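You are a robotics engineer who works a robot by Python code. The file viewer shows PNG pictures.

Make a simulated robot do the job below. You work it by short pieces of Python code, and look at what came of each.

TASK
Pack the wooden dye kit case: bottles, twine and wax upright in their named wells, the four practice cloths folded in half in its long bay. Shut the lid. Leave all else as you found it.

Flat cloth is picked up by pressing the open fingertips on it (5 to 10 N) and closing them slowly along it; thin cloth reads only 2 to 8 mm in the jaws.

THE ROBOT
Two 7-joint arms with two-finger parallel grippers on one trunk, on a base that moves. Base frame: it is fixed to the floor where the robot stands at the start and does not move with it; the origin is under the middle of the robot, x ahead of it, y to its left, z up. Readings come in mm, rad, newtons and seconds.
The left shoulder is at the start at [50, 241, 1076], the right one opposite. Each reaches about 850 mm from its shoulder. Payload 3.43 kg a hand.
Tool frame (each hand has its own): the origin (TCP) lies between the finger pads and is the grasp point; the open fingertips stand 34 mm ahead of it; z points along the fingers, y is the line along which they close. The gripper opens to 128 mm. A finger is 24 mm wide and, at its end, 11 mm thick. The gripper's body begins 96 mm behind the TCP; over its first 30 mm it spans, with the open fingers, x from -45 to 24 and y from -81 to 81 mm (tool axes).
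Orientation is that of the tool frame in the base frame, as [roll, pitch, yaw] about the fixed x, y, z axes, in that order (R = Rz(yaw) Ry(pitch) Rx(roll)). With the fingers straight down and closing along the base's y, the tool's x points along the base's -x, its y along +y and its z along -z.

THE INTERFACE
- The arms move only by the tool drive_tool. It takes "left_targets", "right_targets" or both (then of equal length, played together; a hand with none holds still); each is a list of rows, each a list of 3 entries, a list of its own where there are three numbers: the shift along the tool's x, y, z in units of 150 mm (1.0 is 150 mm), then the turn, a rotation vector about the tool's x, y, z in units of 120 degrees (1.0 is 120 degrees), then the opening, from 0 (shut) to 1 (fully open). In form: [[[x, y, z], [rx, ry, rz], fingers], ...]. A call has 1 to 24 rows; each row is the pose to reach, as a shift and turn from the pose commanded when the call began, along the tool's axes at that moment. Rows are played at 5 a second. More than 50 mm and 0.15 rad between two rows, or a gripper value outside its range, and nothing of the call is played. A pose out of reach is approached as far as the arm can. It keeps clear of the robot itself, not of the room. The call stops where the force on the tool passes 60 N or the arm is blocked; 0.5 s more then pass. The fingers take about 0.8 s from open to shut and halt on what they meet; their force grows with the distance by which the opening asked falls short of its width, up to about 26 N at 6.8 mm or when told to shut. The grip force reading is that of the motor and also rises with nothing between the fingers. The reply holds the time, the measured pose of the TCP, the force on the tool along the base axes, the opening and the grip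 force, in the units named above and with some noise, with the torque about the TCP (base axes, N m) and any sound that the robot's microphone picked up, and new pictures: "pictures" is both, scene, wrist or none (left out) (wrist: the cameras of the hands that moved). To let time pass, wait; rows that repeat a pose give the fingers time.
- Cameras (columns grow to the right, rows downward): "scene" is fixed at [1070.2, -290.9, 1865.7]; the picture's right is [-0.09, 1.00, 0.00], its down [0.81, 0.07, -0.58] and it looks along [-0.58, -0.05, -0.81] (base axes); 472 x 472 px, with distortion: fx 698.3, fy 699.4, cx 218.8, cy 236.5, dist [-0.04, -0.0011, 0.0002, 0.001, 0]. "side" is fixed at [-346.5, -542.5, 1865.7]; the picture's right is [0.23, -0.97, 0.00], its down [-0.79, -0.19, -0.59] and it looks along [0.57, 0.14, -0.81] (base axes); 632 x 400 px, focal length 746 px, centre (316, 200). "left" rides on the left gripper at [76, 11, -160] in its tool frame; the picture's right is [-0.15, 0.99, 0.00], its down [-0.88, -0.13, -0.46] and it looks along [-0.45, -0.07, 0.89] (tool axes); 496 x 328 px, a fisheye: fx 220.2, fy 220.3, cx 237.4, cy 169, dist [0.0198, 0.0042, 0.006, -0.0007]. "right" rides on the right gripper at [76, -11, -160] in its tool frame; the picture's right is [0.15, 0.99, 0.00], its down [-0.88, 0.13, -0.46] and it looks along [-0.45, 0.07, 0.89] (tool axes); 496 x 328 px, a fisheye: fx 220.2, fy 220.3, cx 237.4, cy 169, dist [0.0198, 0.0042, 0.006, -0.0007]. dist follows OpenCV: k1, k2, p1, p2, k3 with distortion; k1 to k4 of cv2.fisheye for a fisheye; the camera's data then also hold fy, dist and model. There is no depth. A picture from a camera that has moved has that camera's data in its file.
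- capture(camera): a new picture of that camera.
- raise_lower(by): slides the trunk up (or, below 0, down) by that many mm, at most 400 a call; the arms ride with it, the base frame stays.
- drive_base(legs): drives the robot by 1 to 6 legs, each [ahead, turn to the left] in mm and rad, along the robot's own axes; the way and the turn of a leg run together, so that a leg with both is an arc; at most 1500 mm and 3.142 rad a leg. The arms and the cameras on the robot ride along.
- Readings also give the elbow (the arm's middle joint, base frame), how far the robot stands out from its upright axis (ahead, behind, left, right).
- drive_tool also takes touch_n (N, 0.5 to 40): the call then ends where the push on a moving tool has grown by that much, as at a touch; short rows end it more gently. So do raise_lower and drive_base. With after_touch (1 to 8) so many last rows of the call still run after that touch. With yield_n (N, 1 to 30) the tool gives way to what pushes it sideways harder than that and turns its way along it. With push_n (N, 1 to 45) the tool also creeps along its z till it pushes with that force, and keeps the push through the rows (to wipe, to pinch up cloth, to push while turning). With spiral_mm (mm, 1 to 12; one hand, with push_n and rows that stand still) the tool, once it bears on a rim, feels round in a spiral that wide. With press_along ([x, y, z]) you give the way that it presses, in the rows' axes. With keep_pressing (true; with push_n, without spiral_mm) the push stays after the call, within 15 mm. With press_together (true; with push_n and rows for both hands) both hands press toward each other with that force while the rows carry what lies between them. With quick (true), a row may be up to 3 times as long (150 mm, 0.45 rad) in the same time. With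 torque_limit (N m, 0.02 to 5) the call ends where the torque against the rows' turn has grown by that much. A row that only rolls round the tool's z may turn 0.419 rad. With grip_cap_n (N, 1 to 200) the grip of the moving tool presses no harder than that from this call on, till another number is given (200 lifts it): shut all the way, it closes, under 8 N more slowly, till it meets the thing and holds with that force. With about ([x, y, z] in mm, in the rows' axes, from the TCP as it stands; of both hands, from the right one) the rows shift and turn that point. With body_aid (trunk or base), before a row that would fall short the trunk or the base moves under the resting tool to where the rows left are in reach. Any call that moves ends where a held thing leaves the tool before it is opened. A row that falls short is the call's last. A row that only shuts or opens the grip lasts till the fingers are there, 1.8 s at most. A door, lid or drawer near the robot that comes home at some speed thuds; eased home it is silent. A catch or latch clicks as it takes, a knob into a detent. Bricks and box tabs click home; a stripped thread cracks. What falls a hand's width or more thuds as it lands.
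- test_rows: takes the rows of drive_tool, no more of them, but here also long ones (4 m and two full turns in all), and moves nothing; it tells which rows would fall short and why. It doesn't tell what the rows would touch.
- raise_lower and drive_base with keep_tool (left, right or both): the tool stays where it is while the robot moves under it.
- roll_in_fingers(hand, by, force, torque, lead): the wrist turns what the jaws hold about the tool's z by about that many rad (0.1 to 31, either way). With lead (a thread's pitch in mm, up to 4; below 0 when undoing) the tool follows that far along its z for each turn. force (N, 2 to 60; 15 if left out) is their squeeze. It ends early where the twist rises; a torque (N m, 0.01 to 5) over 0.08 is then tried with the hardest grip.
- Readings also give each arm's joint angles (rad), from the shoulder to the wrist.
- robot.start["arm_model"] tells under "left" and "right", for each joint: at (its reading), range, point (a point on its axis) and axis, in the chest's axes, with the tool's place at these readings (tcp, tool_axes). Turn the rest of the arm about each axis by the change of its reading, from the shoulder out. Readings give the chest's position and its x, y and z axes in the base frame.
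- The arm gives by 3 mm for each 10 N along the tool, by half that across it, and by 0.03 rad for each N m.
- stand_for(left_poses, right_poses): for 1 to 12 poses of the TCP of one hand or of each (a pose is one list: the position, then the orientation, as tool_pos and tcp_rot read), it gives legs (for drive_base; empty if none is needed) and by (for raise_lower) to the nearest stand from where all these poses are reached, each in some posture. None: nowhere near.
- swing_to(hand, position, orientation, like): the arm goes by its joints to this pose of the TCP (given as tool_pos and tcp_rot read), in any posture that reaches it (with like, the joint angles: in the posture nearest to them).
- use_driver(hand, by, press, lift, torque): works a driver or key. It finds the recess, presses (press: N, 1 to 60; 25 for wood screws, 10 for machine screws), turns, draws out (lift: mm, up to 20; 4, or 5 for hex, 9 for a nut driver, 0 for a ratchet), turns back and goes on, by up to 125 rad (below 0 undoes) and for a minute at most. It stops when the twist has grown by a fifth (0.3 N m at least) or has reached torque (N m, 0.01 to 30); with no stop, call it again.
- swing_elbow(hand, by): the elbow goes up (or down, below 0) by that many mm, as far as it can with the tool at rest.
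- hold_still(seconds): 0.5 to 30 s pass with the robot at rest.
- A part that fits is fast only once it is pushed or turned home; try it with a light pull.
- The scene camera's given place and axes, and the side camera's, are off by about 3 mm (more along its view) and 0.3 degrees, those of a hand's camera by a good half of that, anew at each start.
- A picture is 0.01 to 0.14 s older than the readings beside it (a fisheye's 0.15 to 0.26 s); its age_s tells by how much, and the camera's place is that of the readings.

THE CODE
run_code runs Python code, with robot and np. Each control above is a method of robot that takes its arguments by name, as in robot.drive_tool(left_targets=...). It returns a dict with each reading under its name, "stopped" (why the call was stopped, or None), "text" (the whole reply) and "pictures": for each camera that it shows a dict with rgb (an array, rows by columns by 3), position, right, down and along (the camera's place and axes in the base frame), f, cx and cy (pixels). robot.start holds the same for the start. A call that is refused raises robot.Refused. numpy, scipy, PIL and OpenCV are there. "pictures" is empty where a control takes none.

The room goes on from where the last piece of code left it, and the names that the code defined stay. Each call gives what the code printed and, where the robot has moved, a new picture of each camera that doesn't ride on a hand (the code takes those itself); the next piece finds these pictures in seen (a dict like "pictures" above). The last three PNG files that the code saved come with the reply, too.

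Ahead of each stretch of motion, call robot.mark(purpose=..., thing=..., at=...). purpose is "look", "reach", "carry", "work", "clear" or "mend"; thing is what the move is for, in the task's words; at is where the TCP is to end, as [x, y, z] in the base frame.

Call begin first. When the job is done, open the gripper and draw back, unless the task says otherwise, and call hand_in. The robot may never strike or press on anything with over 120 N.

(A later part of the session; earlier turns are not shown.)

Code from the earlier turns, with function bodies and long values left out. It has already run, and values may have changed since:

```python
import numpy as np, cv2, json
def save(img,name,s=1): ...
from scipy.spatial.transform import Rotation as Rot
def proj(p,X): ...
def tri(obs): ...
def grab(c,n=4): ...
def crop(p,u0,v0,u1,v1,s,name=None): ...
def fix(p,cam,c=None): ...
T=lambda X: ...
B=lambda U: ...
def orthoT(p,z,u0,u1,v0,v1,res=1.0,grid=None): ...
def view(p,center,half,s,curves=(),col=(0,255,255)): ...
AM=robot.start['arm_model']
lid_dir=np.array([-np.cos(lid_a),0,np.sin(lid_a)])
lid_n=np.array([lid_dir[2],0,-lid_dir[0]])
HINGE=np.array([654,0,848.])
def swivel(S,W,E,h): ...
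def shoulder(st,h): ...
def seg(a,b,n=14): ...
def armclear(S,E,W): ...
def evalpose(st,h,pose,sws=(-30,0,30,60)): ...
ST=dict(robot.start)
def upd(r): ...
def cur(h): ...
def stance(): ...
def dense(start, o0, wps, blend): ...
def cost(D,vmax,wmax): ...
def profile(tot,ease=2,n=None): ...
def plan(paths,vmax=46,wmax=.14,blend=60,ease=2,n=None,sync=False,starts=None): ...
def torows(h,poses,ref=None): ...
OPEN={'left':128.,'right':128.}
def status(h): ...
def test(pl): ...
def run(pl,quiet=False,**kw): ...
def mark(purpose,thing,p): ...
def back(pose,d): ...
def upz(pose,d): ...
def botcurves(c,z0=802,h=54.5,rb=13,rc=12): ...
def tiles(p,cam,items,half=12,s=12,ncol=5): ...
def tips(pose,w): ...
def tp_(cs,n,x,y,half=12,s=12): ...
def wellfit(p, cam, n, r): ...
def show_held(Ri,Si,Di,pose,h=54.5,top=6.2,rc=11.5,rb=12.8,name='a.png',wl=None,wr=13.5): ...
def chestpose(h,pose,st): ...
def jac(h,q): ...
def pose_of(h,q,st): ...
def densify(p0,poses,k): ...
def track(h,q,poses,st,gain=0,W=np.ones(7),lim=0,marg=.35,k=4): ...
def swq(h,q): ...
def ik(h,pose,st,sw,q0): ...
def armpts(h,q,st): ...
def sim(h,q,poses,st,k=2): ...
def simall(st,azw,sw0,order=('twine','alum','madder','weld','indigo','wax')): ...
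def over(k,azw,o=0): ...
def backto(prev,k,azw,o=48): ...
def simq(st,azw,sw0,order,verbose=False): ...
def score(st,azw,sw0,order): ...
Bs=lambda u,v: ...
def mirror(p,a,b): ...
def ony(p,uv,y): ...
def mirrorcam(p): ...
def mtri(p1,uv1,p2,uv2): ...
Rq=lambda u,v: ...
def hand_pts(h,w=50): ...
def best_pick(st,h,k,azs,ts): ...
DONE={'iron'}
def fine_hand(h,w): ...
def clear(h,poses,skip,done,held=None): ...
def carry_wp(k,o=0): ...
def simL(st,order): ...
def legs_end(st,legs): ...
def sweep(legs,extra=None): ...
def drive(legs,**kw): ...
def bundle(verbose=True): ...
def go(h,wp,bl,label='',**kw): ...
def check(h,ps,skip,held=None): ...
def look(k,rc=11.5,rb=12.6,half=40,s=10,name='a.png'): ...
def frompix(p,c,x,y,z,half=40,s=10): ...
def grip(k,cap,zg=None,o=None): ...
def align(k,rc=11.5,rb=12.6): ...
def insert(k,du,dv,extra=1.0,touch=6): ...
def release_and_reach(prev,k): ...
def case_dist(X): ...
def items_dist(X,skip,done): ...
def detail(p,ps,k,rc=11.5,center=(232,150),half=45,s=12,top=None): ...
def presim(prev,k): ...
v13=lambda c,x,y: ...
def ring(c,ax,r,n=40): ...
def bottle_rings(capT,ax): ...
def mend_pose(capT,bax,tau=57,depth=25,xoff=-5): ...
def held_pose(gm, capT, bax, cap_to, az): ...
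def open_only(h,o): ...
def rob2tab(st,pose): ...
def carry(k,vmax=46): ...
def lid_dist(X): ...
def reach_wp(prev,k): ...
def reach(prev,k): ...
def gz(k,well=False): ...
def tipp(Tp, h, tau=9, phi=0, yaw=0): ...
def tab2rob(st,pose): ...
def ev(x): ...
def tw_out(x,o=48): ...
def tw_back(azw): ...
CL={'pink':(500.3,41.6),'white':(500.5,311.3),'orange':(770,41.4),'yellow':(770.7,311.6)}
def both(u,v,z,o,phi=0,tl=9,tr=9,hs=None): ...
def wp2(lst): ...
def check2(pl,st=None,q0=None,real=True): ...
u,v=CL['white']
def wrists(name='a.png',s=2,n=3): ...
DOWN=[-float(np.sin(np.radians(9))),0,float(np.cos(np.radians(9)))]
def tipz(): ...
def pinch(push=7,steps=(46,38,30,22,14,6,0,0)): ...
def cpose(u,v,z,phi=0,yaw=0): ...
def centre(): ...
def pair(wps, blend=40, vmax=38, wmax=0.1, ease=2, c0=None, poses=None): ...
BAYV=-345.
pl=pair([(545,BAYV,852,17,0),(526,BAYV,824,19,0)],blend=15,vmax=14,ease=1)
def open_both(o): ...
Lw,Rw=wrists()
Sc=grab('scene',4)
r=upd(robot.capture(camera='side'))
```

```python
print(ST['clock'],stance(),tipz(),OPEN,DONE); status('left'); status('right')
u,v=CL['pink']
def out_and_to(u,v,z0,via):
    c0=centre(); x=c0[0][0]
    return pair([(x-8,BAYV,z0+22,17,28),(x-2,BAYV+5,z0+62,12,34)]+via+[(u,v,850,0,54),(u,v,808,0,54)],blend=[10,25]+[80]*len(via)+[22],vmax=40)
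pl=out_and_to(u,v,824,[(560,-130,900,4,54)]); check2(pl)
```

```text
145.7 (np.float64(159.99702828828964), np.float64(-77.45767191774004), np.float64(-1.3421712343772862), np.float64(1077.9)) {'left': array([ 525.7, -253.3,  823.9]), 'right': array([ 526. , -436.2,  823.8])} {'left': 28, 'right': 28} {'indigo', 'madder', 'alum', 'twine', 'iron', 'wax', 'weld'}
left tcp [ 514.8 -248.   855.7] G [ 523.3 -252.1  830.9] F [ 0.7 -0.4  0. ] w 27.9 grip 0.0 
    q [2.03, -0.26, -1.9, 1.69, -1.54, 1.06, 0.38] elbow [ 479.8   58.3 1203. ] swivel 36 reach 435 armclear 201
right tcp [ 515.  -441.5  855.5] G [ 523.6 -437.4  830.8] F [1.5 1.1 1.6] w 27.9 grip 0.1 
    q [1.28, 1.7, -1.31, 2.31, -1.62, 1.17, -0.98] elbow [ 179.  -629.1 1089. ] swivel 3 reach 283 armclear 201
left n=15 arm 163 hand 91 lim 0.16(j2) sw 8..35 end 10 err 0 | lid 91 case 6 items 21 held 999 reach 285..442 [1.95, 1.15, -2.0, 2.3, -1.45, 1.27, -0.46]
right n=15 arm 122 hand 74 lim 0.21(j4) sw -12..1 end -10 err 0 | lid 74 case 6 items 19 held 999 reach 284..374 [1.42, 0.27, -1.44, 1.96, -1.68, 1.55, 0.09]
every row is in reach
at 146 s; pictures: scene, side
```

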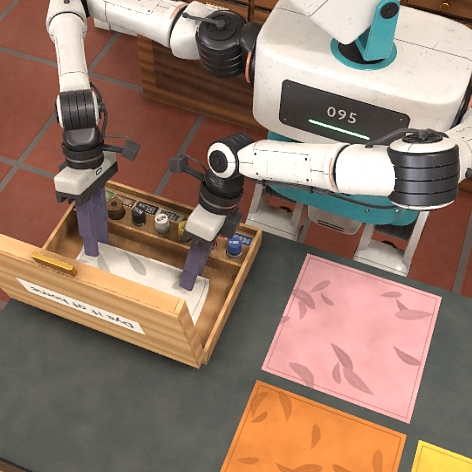

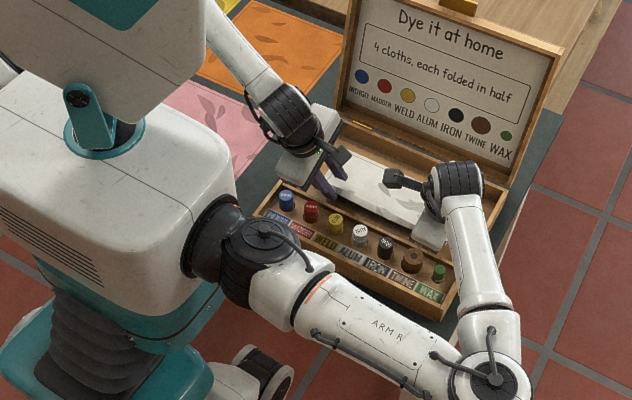

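```python
def out_and_to(u,v,z0,via,zend=808):
    c0=centre(); x=c0[0][0]
    a=pair([(x-10,BAYV,z0+24,17,28)],vmax=10,ease=0)
    c1=cpose(x-10,BAYV,z0+24,17)
    b=pair([(x-4,BAYV+4,z0+66,12,34)]+via+[(u,v,850,0,54),(u,v,zend,0,54)],blend=[25]+[80]*len(via)+[22],vmax=42,c0=c1,poses={h:a[h][-1][:2] for h in AM})
    return {h:a[h]+b[h] for h in AM}
pl=out_and_to(u,v,824,[(560,-130,900,4,54)]); check2(pl)
mark('reach','pink cloth',both(u,v,803,54)['right'][0])
r=run(pl); print(tipz())
def bayview(z=811):
    Dc=grab('side',5); Sc=grab('scene',5)
    save(np.vstack([orthoT(fix(Dc,'side'),z,455,665,-530,-160,.35,20),orthoT(fix(Sc,'scene'),z,455,665,-530,-160,.35,20)]),'b.png'); return Dc,Sc
Dc,Sc=bayview(); Lw,Rw=wrists()
```

```text
left n=17 arm 165 hand 91 lim 0.15(j2) sw 8..35 end 9 err 0 | lid 91 case 6 items 21 held 999 reach 285..446 [1.93, 1.16, -1.99, 2.3, -1.45, 1.27, -0.46]
right n=17 arm 122 hand 75 lim 0.20(j4) sw -12..2 end -10 err 0 | lid 75 case 6 items 18 held 999 reach 283..374 [1.42, 0.27, -1.44, 1.96, -1.68, 1.55, 0.09]
every row is in reach
t 149.6 stopped: None | stance [ 160.   -77.6   -1.3 1076.8]
left tcp [500.1 138.8 842.4] G [500.  134.7 816.2] F [-1.  -0.6  1.2] w 52.9 grip 0.0 
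    q [1.93, 1.16, -1.98, 2.3, -1.44, 1.28, -0.46] elbow [ 356.5  435.7 1119. ] swivel 9 reach 285 armclear 342
    err [-0.3  0.4  0.8] [0.11, 0.05, 0.02]
right tcp [499.9 -54.8 843.2] G [500.  -50.6 817. ] F [1.8 1.7 0.2] w 54.6 grip 0.1 
    q [1.44, 0.27, -1.45, 1.96, -1.67, 1.54, 0.09] elbow [ 504.5 -390.  1041. ] swivel -8 reach 373 armclear 122
    err [-0.4  0.4  1.6] [0.12, -0.13, 0.09]
   >> ["left joints allow a turn about the tool's z of: [2.443, -3.491]", "right joints allow a turn about the tool's z of: [2.967, -2.967]", 'stops so far: 1']
{'left': array([500. , 133.5, 808.8]), 'right': array([500. , -49.5, 809.6])}
at 150 s; pictures: scene, side, b.png, a.png
```

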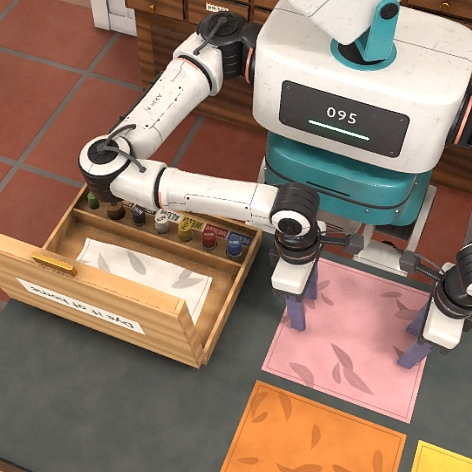

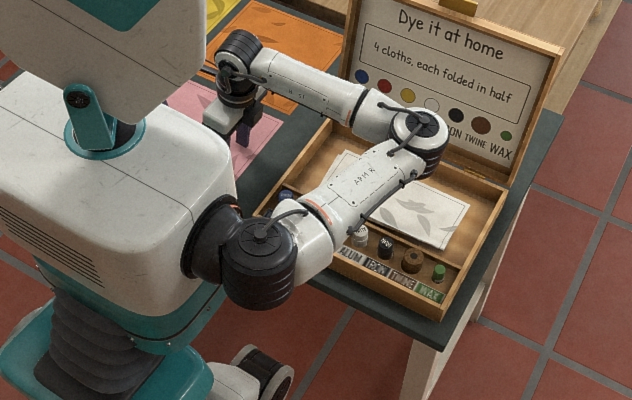

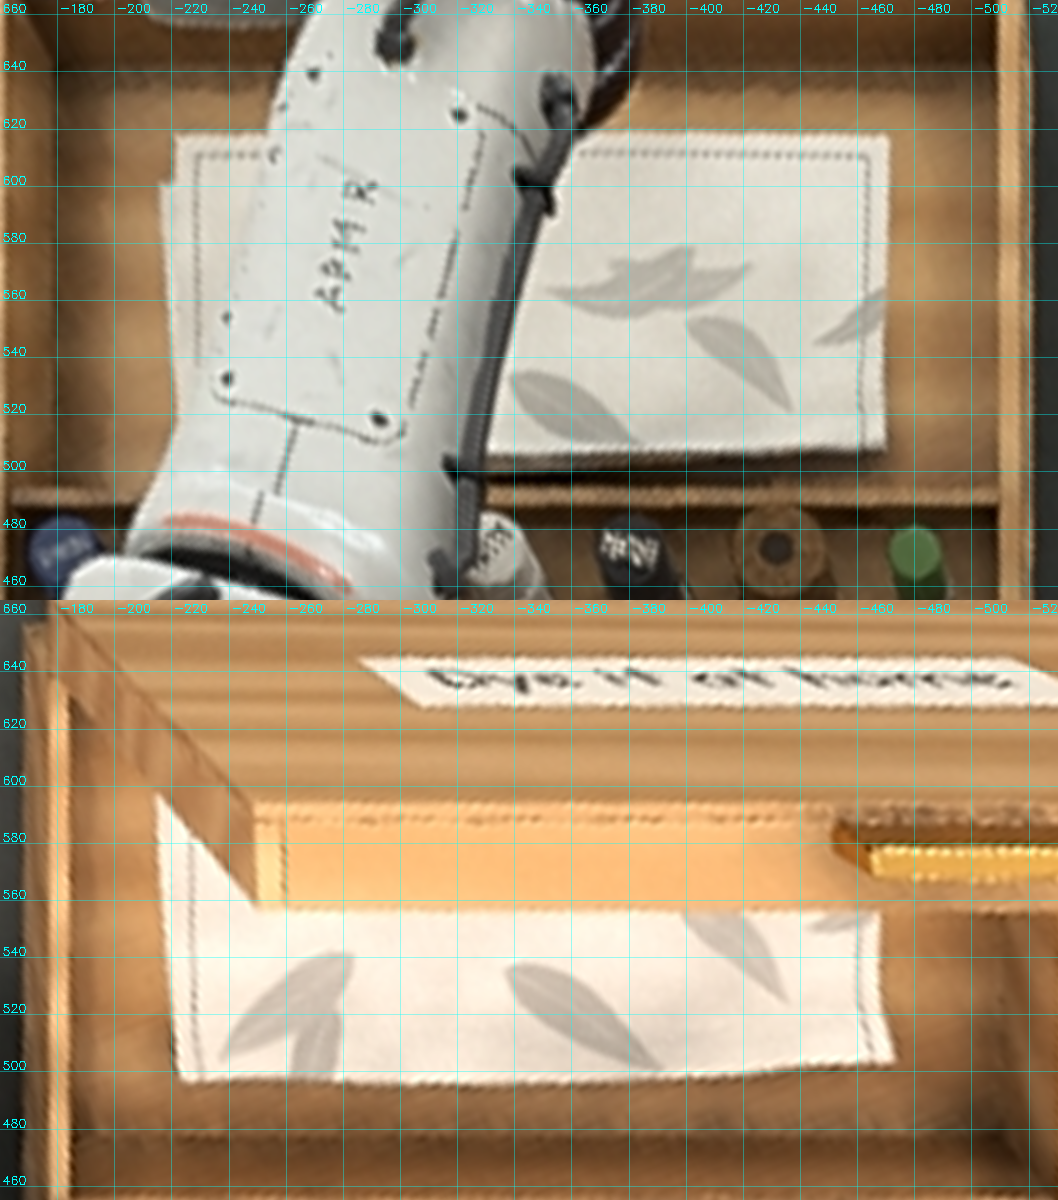

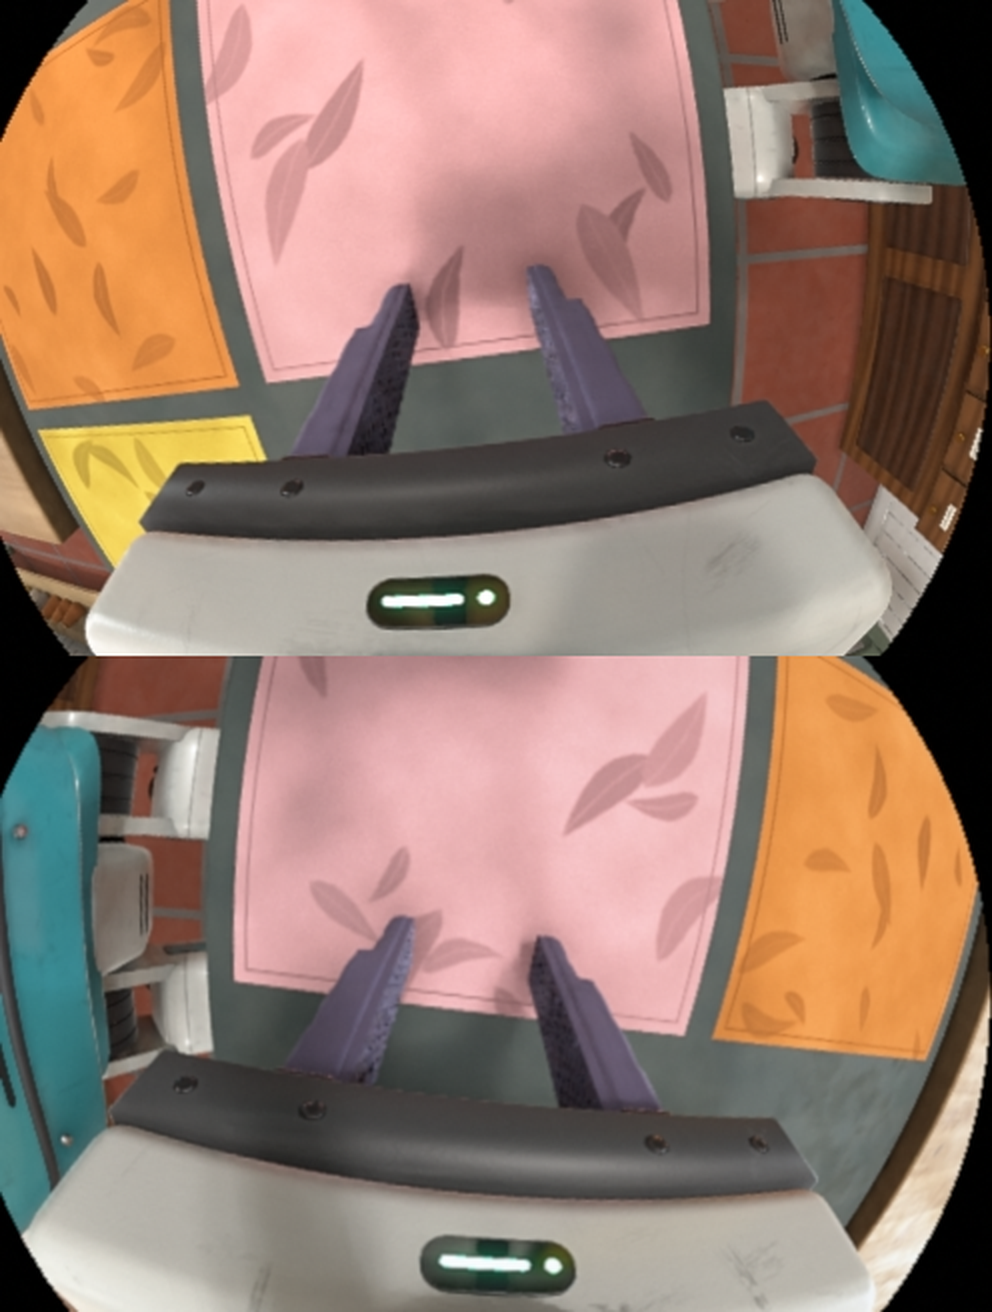

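```python
Dc=grab('side',12); Sc=grab('scene',12)
q=fix(Dc,'side'); a=view(q,proj(q,B([590,-225,810]))[0],28,14)
q=fix(Sc,'scene'); b=view(q,proj(q,B([545,-225,810]))[0],28,14)
save(np.hstack([a,b]),'a.png')
q=fix(Dc,'side'); a=view(q,proj(q,B([560,-455,810]))[0],36,11)
q=fix(Sc,'scene'); b=view(q,proj(q,B([520,-440,810]))[0],36,11)
save(np.hstack([a,b]),'b.png')
print(tri([(fix(Dc,'side'),proj(fix(Dc,'side'),B([508,-469.5,811]))[0]),(fix(Sc,'scene'),proj(fix(Sc,'scene'),B([503,-472.5,811]))[0])]))
```

```text
(array([ 346.5, -597.1,  815.2]), [0.2, 0.2])
at 150 s; pictures: a.png, b.png
```

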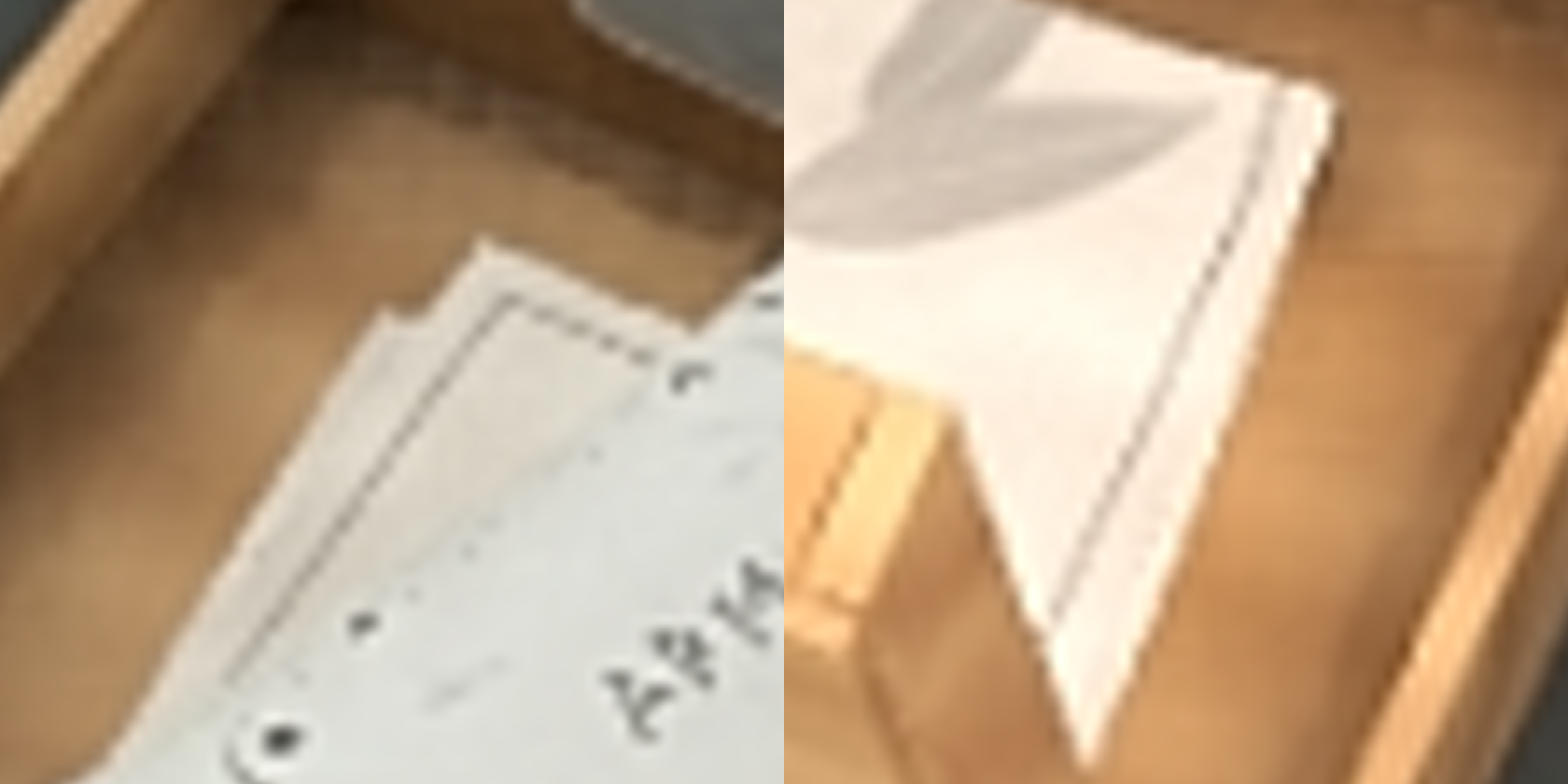

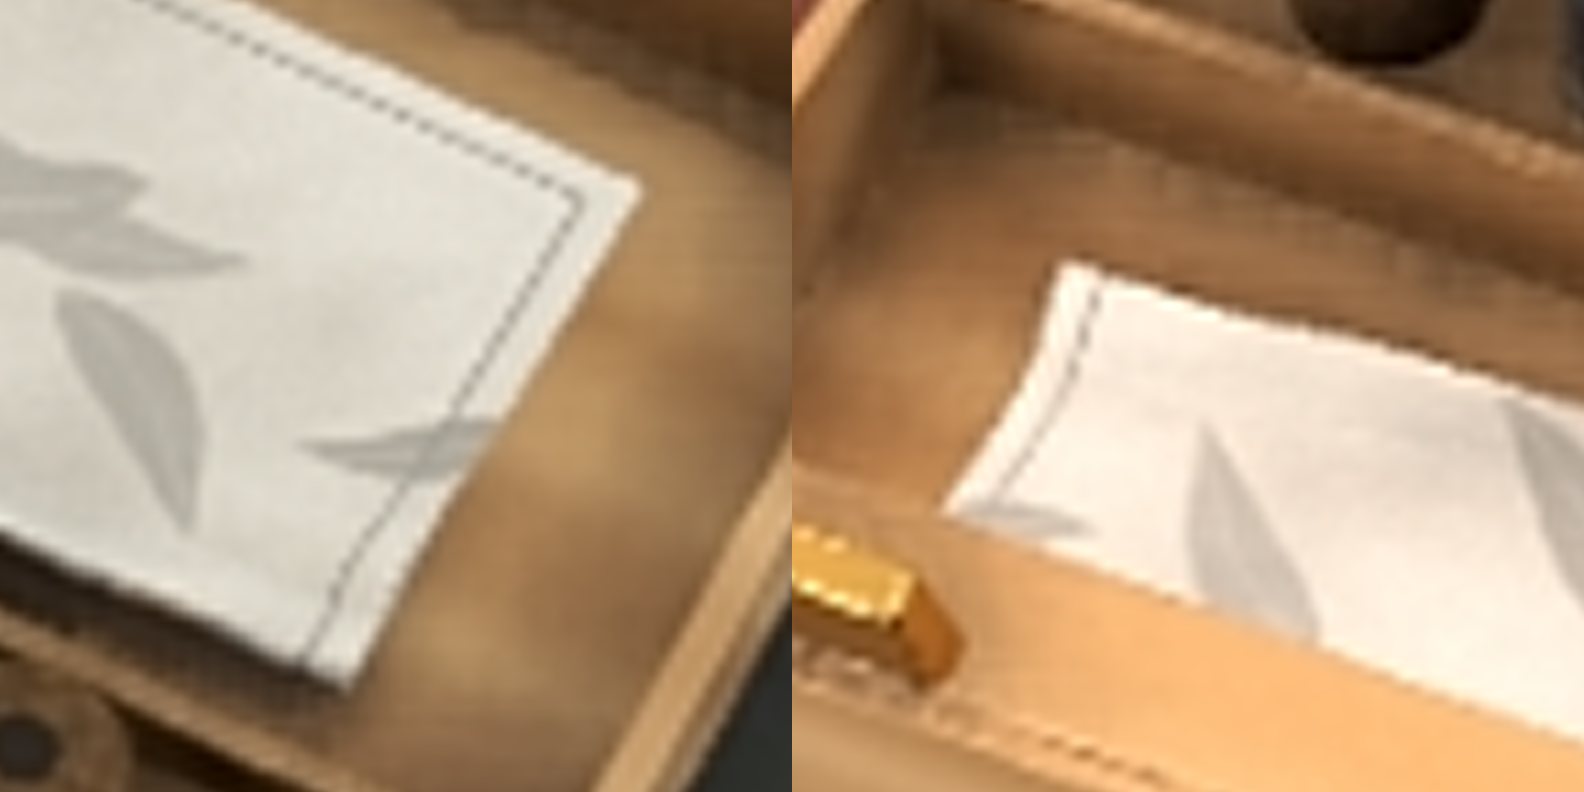

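```python
def press(du=(0,0)):
    F0={h:T(ST[h+'_wrist_force']) for h in AM}; tz=tipz()
    rows={h:[(cur(h)[0]+[d_u,0,-f*(tz[h][2]-803.5)],cur(h)[1],54) for f in(.65,1,1,1)] for h,d_u in zip(('left','right'),du)}
    r=run(rows,quiet=True,push_n=7,press_along=DOWN); print(tipz(),{h:T(ST[h+'_wrist_force'])-F0[h] for h in AM})
def shut():
    rows=[[[0,0,0],[0,0,0],0]]
    r=upd(robot.drive_tool(left_targets=rows,right_targets=rows)); print('t',r['clock'],r['stopped'],{h:(ST[h+'_gripper_width'],ST[h+'_finger_force']) for h in AM})
def clothview(u,v,name='b.png'):
    Lw,Rw=grab('left',3),grab('right',3)
    save(np.hstack([orthoT(fix(Lw,'left'),801,u-150,u+150,v-150,v+150,.5,50),orthoT(fix(Rw,'right'),800.5,u-150,u+150,v-150,v+150,.5,50)]),name); return Lw,Rw
mark('work','pink cloth',both(u,v,803,54)['right'][0])
press()
r=pinch(steps=(45,36,27,18,9,0))
if min(ST[h+'_finger_force'] for h in AM)<20: shut()
Lw,Rw=clothview(u,v)
```

```text
>> ["left joints allow a turn about the tool's z of: [2.443, -3.491]", "right joints allow a turn about the tool's z of: [2.967, -2.967]", 'stops so far: 1']
{'left': array([499.8, 132.6, 802.6]), 'right': array([499.5, -49.7, 802.7])} {'left': array([0.5, 1.6, 5.3]), 'right': array([-0.7, -1.2,  9.1])}
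t 154.7 None {'left': array([499.5, 132.5, 802.6]), 'right': array([498.9, -49.7, 802.7])} {'left': (1.9, 22.3, array([-2.5, -0.4,  8.6])), 'right': (1.9, 15.2, array([-0.5,  0.3,  6.5]))}
t 155.0 None {'left': (1.9, 21.9), 'right': (1.9, 15.9)}
at 155 s; pictures: scene, side, b.png
```

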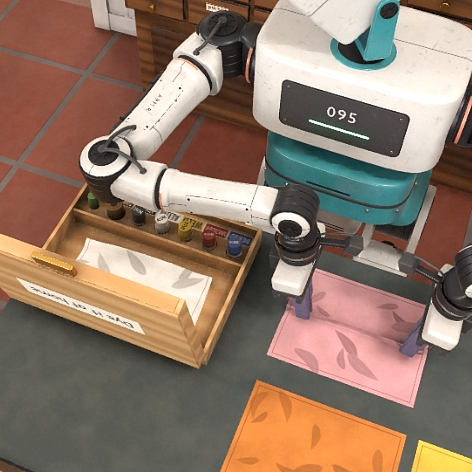

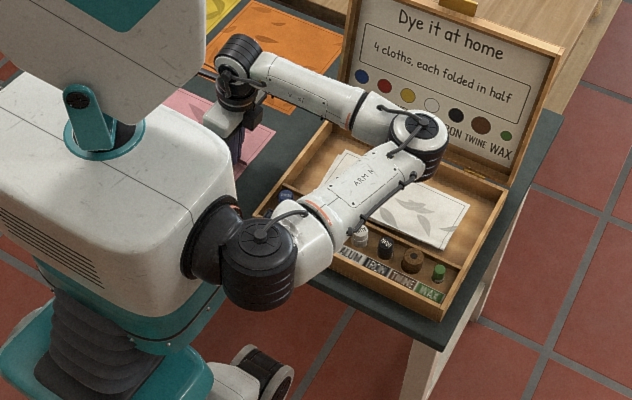

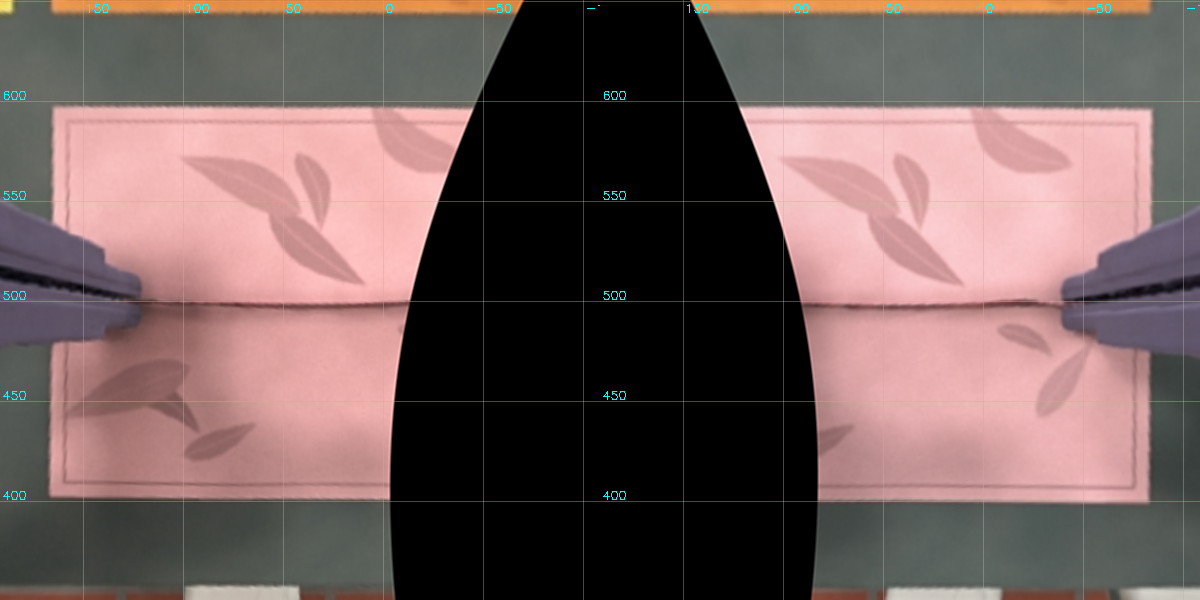

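```python
print(HINGE,lid_dir,lid_n)
Dc,Sc=bayview()
save(Sc['rgb'],'c.png',2); save(Dc['rgb'],'a.png',2)
```

```text
[654.   0. 848.] [0.2 0.  1. ] [ 1.   0.  -0.2]
at 155 s; pictures: b.png, c.png, a.png
```

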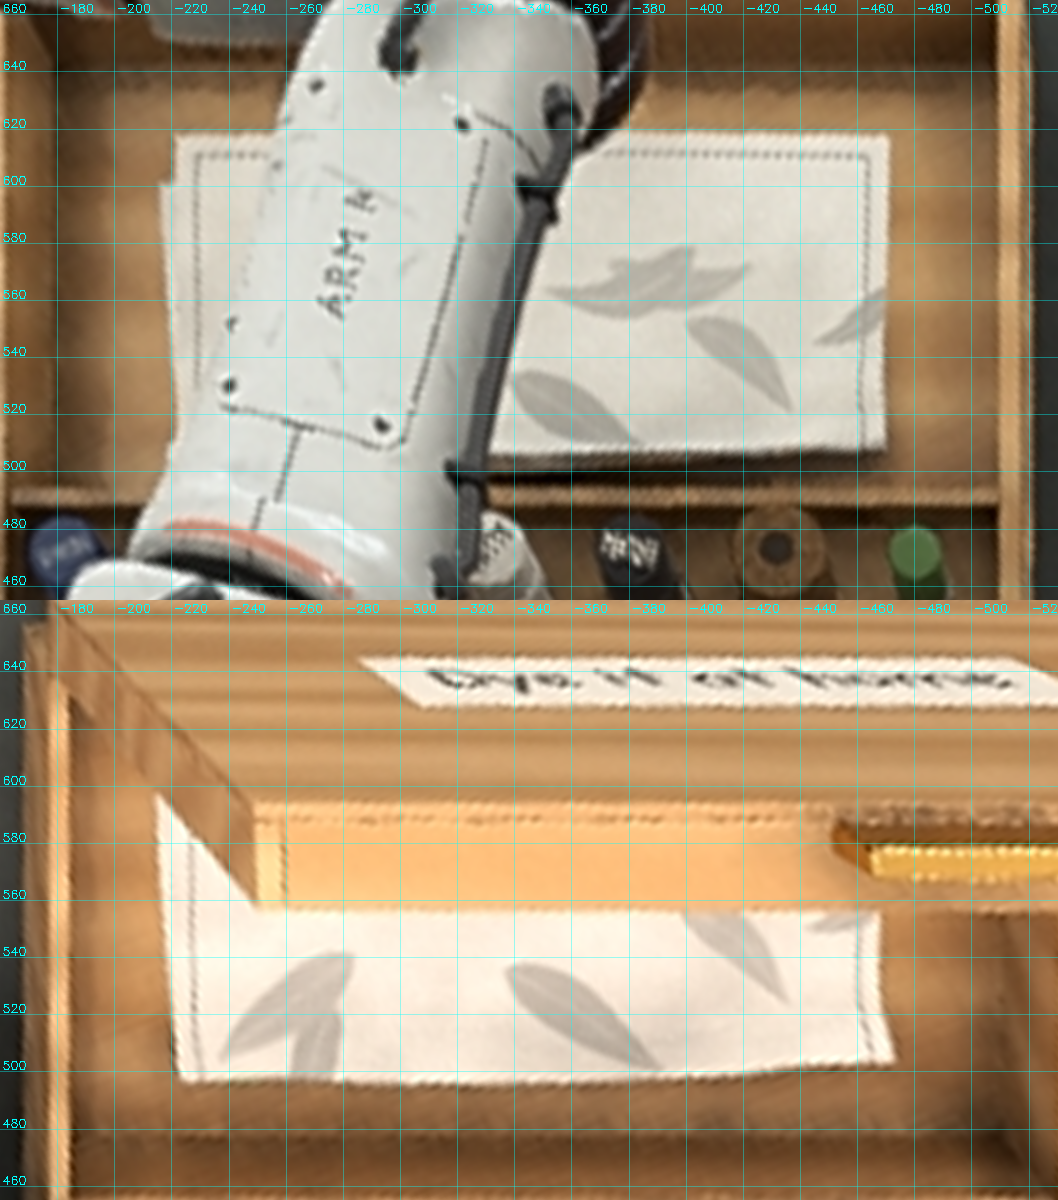

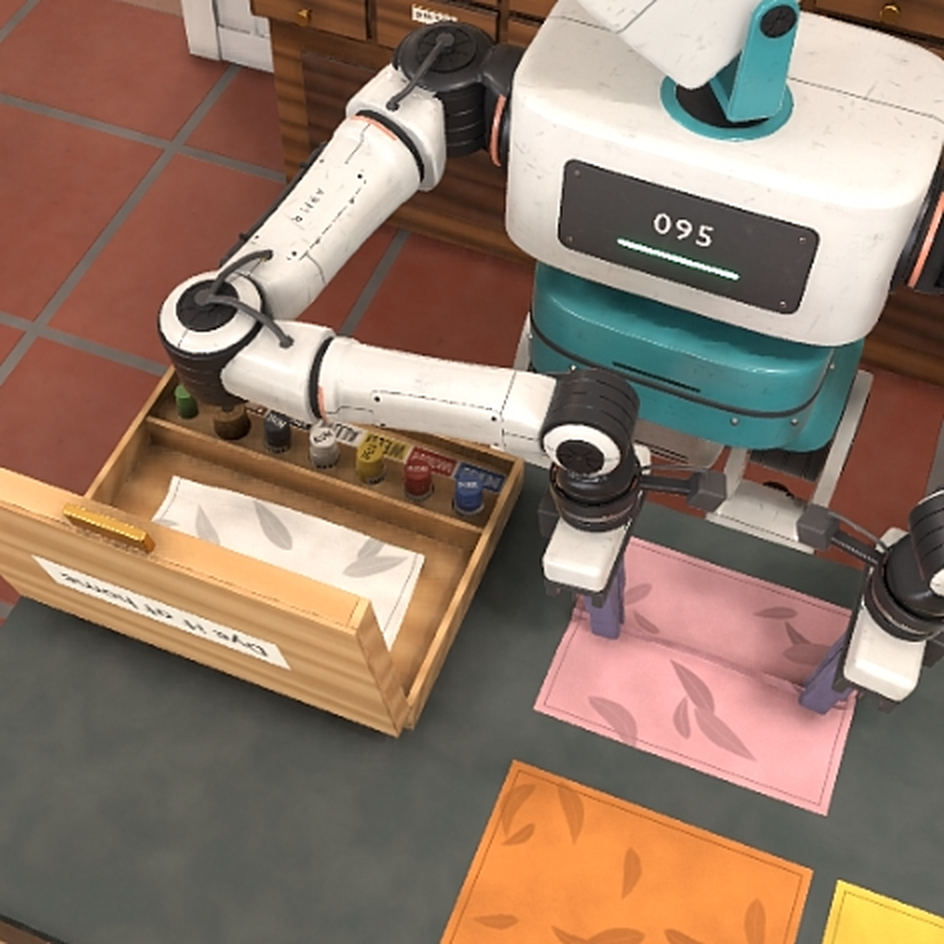

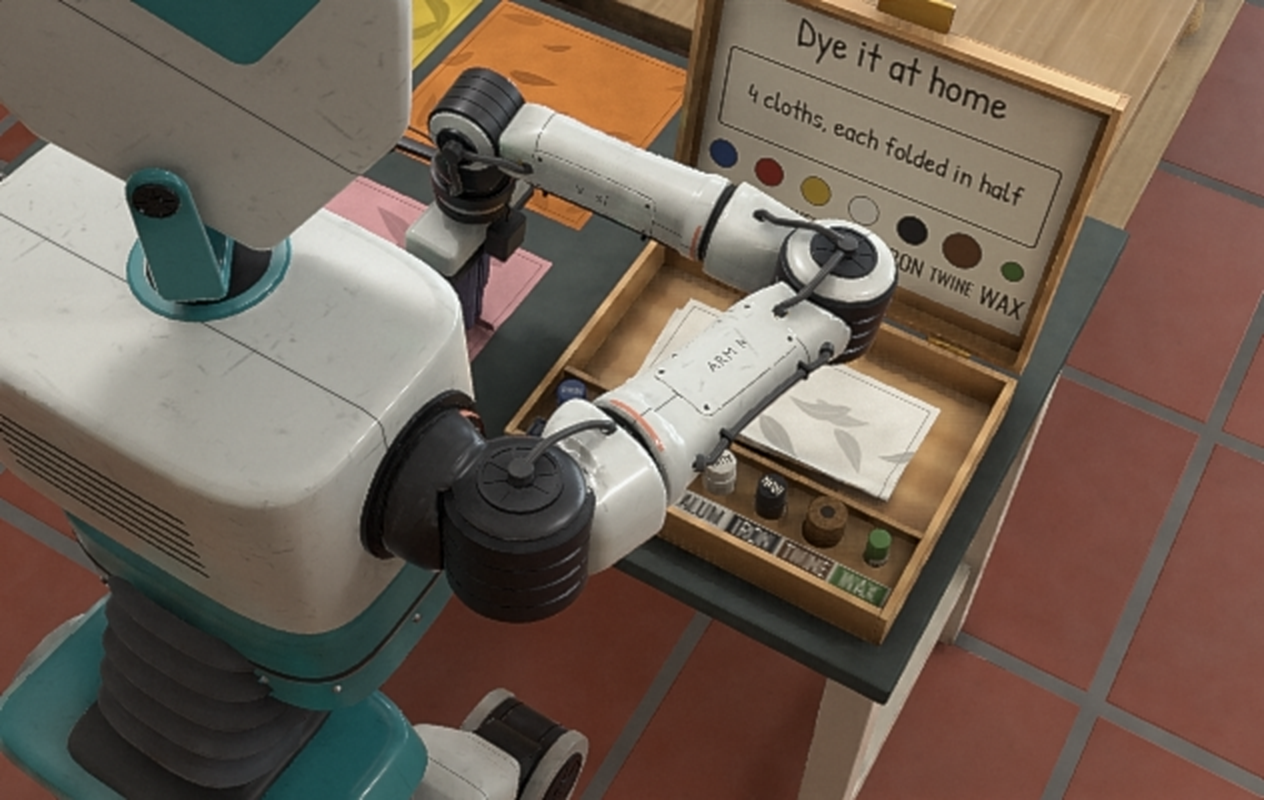

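```python
c=centre(); print(c[0],np.degrees(Rot.from_matrix(c[1]).as_rotvec()))
pl=pair([(c[0][0],c[0][1],905,0,0),(c[0][0]+8,c[0][1]-12,968,0,0)],vmax=28,blend=40)
check2(pl,real=False)
mark('carry','pink practice cloth',[520,BAYV,860])
r=run(pl)
Lp,Rp=wrists()
Sc=grab('scene',3); save(Sc['rgb'],'c.png',2)
```

```text
[499.2  41.4 802.7] [-0.  -0.2 -0.2]
left n=8 arm 343 hand 288 lim 0.21(j4) sw 4..9 end 4 err 0 | lid 288 case 9 items 293 held 999 reach 285..333 [2.21, 1.05, -1.74, 2.12, -1.03, 1.59, -0.46]
right n=8 arm 123 hand 130 lim 0.25(j6) sw -9..-8 end -8 err 0 | lid 130 case 10 items 110 held 999 reach 372..404 [1.72, 0.25, -1.2, 1.83, -1.33, 1.76, 0.05]
t 157.1 stopped: None | stance [ 160.   -77.5   -1.3 1077.1]
left tcp [508.1 125.3 998.7] G [508.1 121.3 972.5] F [ 0.3 -0.7 -0.9] w 1.9 grip 21.7 
    q [2.21, 1.05, -1.74, 2.13, -1.03, 1.59, -0.46] elbow [ 361.8  418.5 1176. ] swivel 4 reach 331 armclear 350
    err [ 0.8 -0.6 -2.9] [0.38, -0.18, -0.23]
right tcp [508.6 -68.3 998.7] G [508.6 -64.1 972.5] F [ 0.6  0.8 -1.1] w 1.9 grip 15.4 
    q [1.73, 0.26, -1.23, 1.84, -1.32, 1.73, 0.05] elbow [ 502.3 -389.6 1131. ] swivel -7 reach 402 armclear 142
    err [ 1.4 -1.3 -2.9] [0.26, 0.05, -0.25]
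   >> ["left joints allow a turn about the tool's z of: [2.618, -3.665]", "right joints allow a turn about the tool's z of: [3.84, -2.967]", 'stops so far: 1']
at 157 s; pictures: scene, side, a.png, c.png
```

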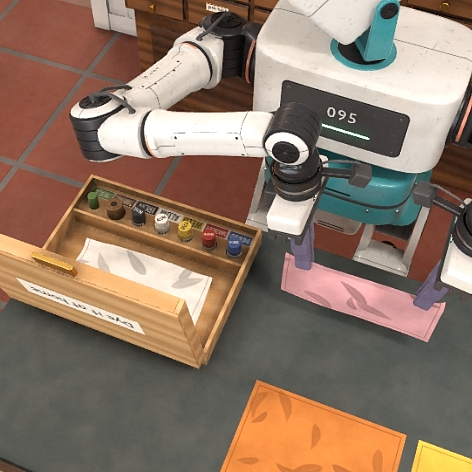

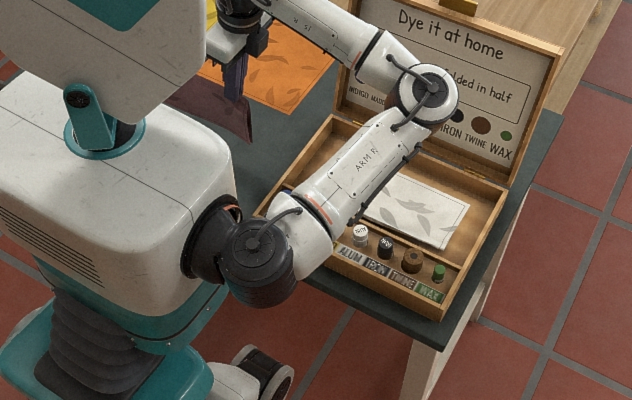

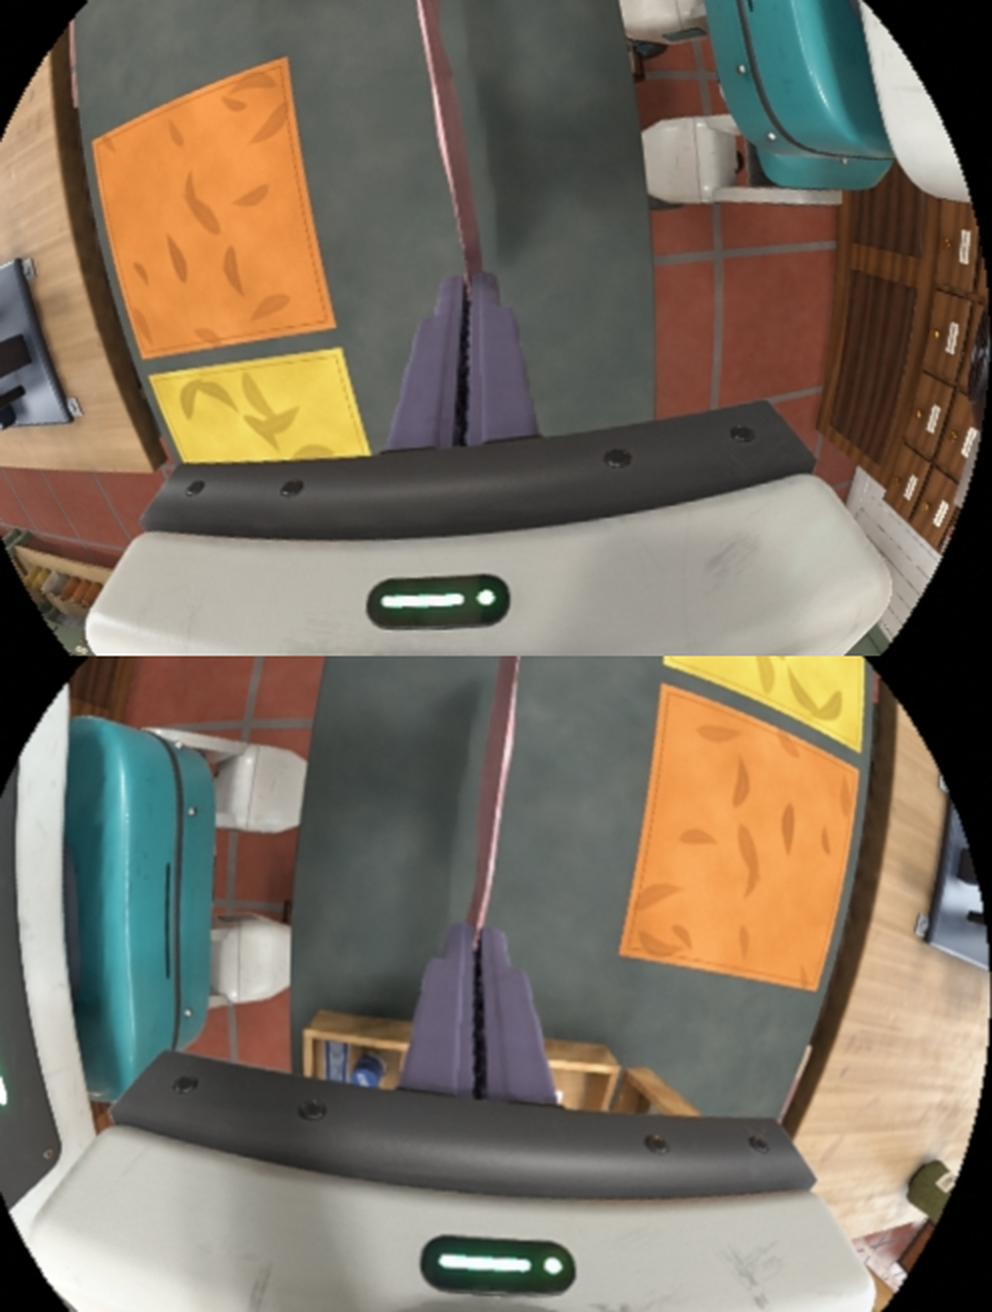

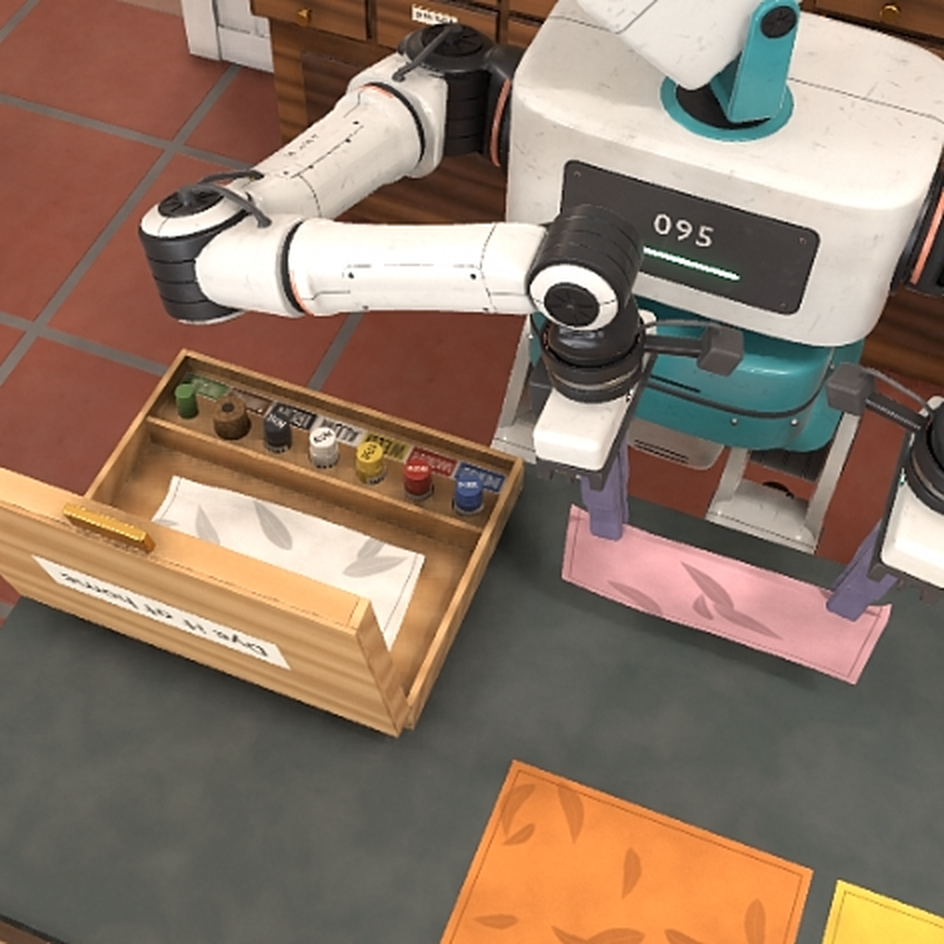

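```python
pl=pair([(585,-150,972,4,0),(610,BAYV,962,8,0),(616,BAYV,940,12,0)],blend=[90,25],vmax=36)
q=check2(pl)
c1=cpose(616,BAYV,940,12)
p2=pair([(648,BAYV,920,20,0)],vmax=14,c0=c1,poses={h:pl[h][-1][:2] for h in AM}); q2=check2(p2,q0=q,real=False)
c2=cpose(648,BAYV,920,20)
p3=pair([(638,BAYV,911,20,0),(615,BAYV,903,19,0),(590,BAYV,891,18,0),(566,BAYV,876,16,0),(543,BAYV,856,15,0),(518,BAYV,830,14,0)],vmax=14,blend=10,c0=c2,poses={h:p2[h][-1][:2] for h in AM}); q3=check2(p3,q0=q2,real=False)
```

```text
left n=14 arm 116 hand 32 lim 0.21(j2) sw 6..29 end 29 err 0 | lid 44 case 95 items 168 held 999 reach 334..530 [2.06, -0.19, -1.77, 1.21, -1.19, 1.3, -0.21]
right n=14 arm 117 hand 33 lim 0.19(j6) sw -17..-7 end -15 err 0 | lid 44 case 95 items 138 held 999 reach 388..422 [1.58, 1.24, -1.18, 1.8, -1.44, 1.69, -1.02]
every row is in reach
left n=5 arm 106 hand -2 lim 0.20(j2) sw 30..33 end 33 err 0 | lid 10 case 68 items 170 held 999 reach 515..523 [2.06, -0.2, -1.84, 1.27, -1.33, 1.19, -0.15]
right n=5 arm 106 hand -1 lim 0.34(j6) sw -15..-12 end -12 err 0 | lid 10 case 68 items 168 held 999 reach 398..408 [1.51, 1.28, -1.2, 1.85, -1.54, 1.5, -1.04]
left n=14 arm 108 hand 1 lim 0.17(j2) sw 33..34 end 34 err 0 | lid 12 case 19 items 33 held 999 reach 444..513 [2.02, -0.24, -1.88, 1.65, -1.43, 1.06, 0.28]
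right n=14 arm 108 hand 1 lim 0.25(j4) sw -12..0 end 0 err 0 | lid 12 case 19 items 31 held 999 reach 296..394 [1.35, 1.65, -1.32, 2.26, -1.53, 1.29, -1.0]
at 157 s; pictures: scene, side
```

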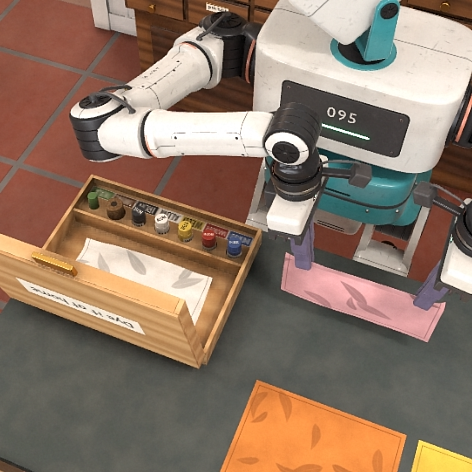

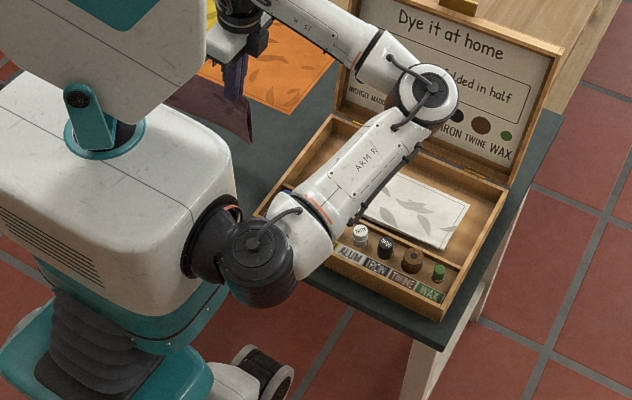

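```python
r=run(pl)
Lp,Rp=wrists()
Dc=grab('side',4); save(Dc['rgb'][60:330,300:600],'c.png',4)
print(centre()[0])
```

```text
t 160.7 stopped: None | stance [ 160.1  -77.5   -1.3 1077.9]
left tcp [ 610.9 -247.8  973.1] G [ 616.2 -252.   947.5] F [-0.6 -0.5  0.5] w 1.9 grip 21.7 
    q [2.06, -0.19, -1.77, 1.21, -1.18, 1.29, -0.21] elbow [ 481.    78.5 1216. ] swivel 29 reach 524 armclear 114
    err [1.8 0.5 0.2] [-0.39, 0.27, 0.27]
right tcp [ 609.  -441.9  973.3] G [ 614.3 -437.7  947.7] F [1.2 1.9 0.1] w 1.9 grip 15.4 
    q [1.58, 1.24, -1.18, 1.8, -1.44, 1.7, -1.02] elbow [ 316.2 -609.3 1087. ] swivel -15 reach 411 armclear 116
    err [0.  0.1 0.5] [-0.3, 0.44, 0.23]
   >> ["left joints allow a turn about the tool's z of: [2.793, -1.92]", "right joints allow a turn about the tool's z of: [4.014, -1.92]", 'stops so far: 1']
[ 616.7 -344.9  940.3]
at 161 s; pictures: scene, side, a.png, c.png
```

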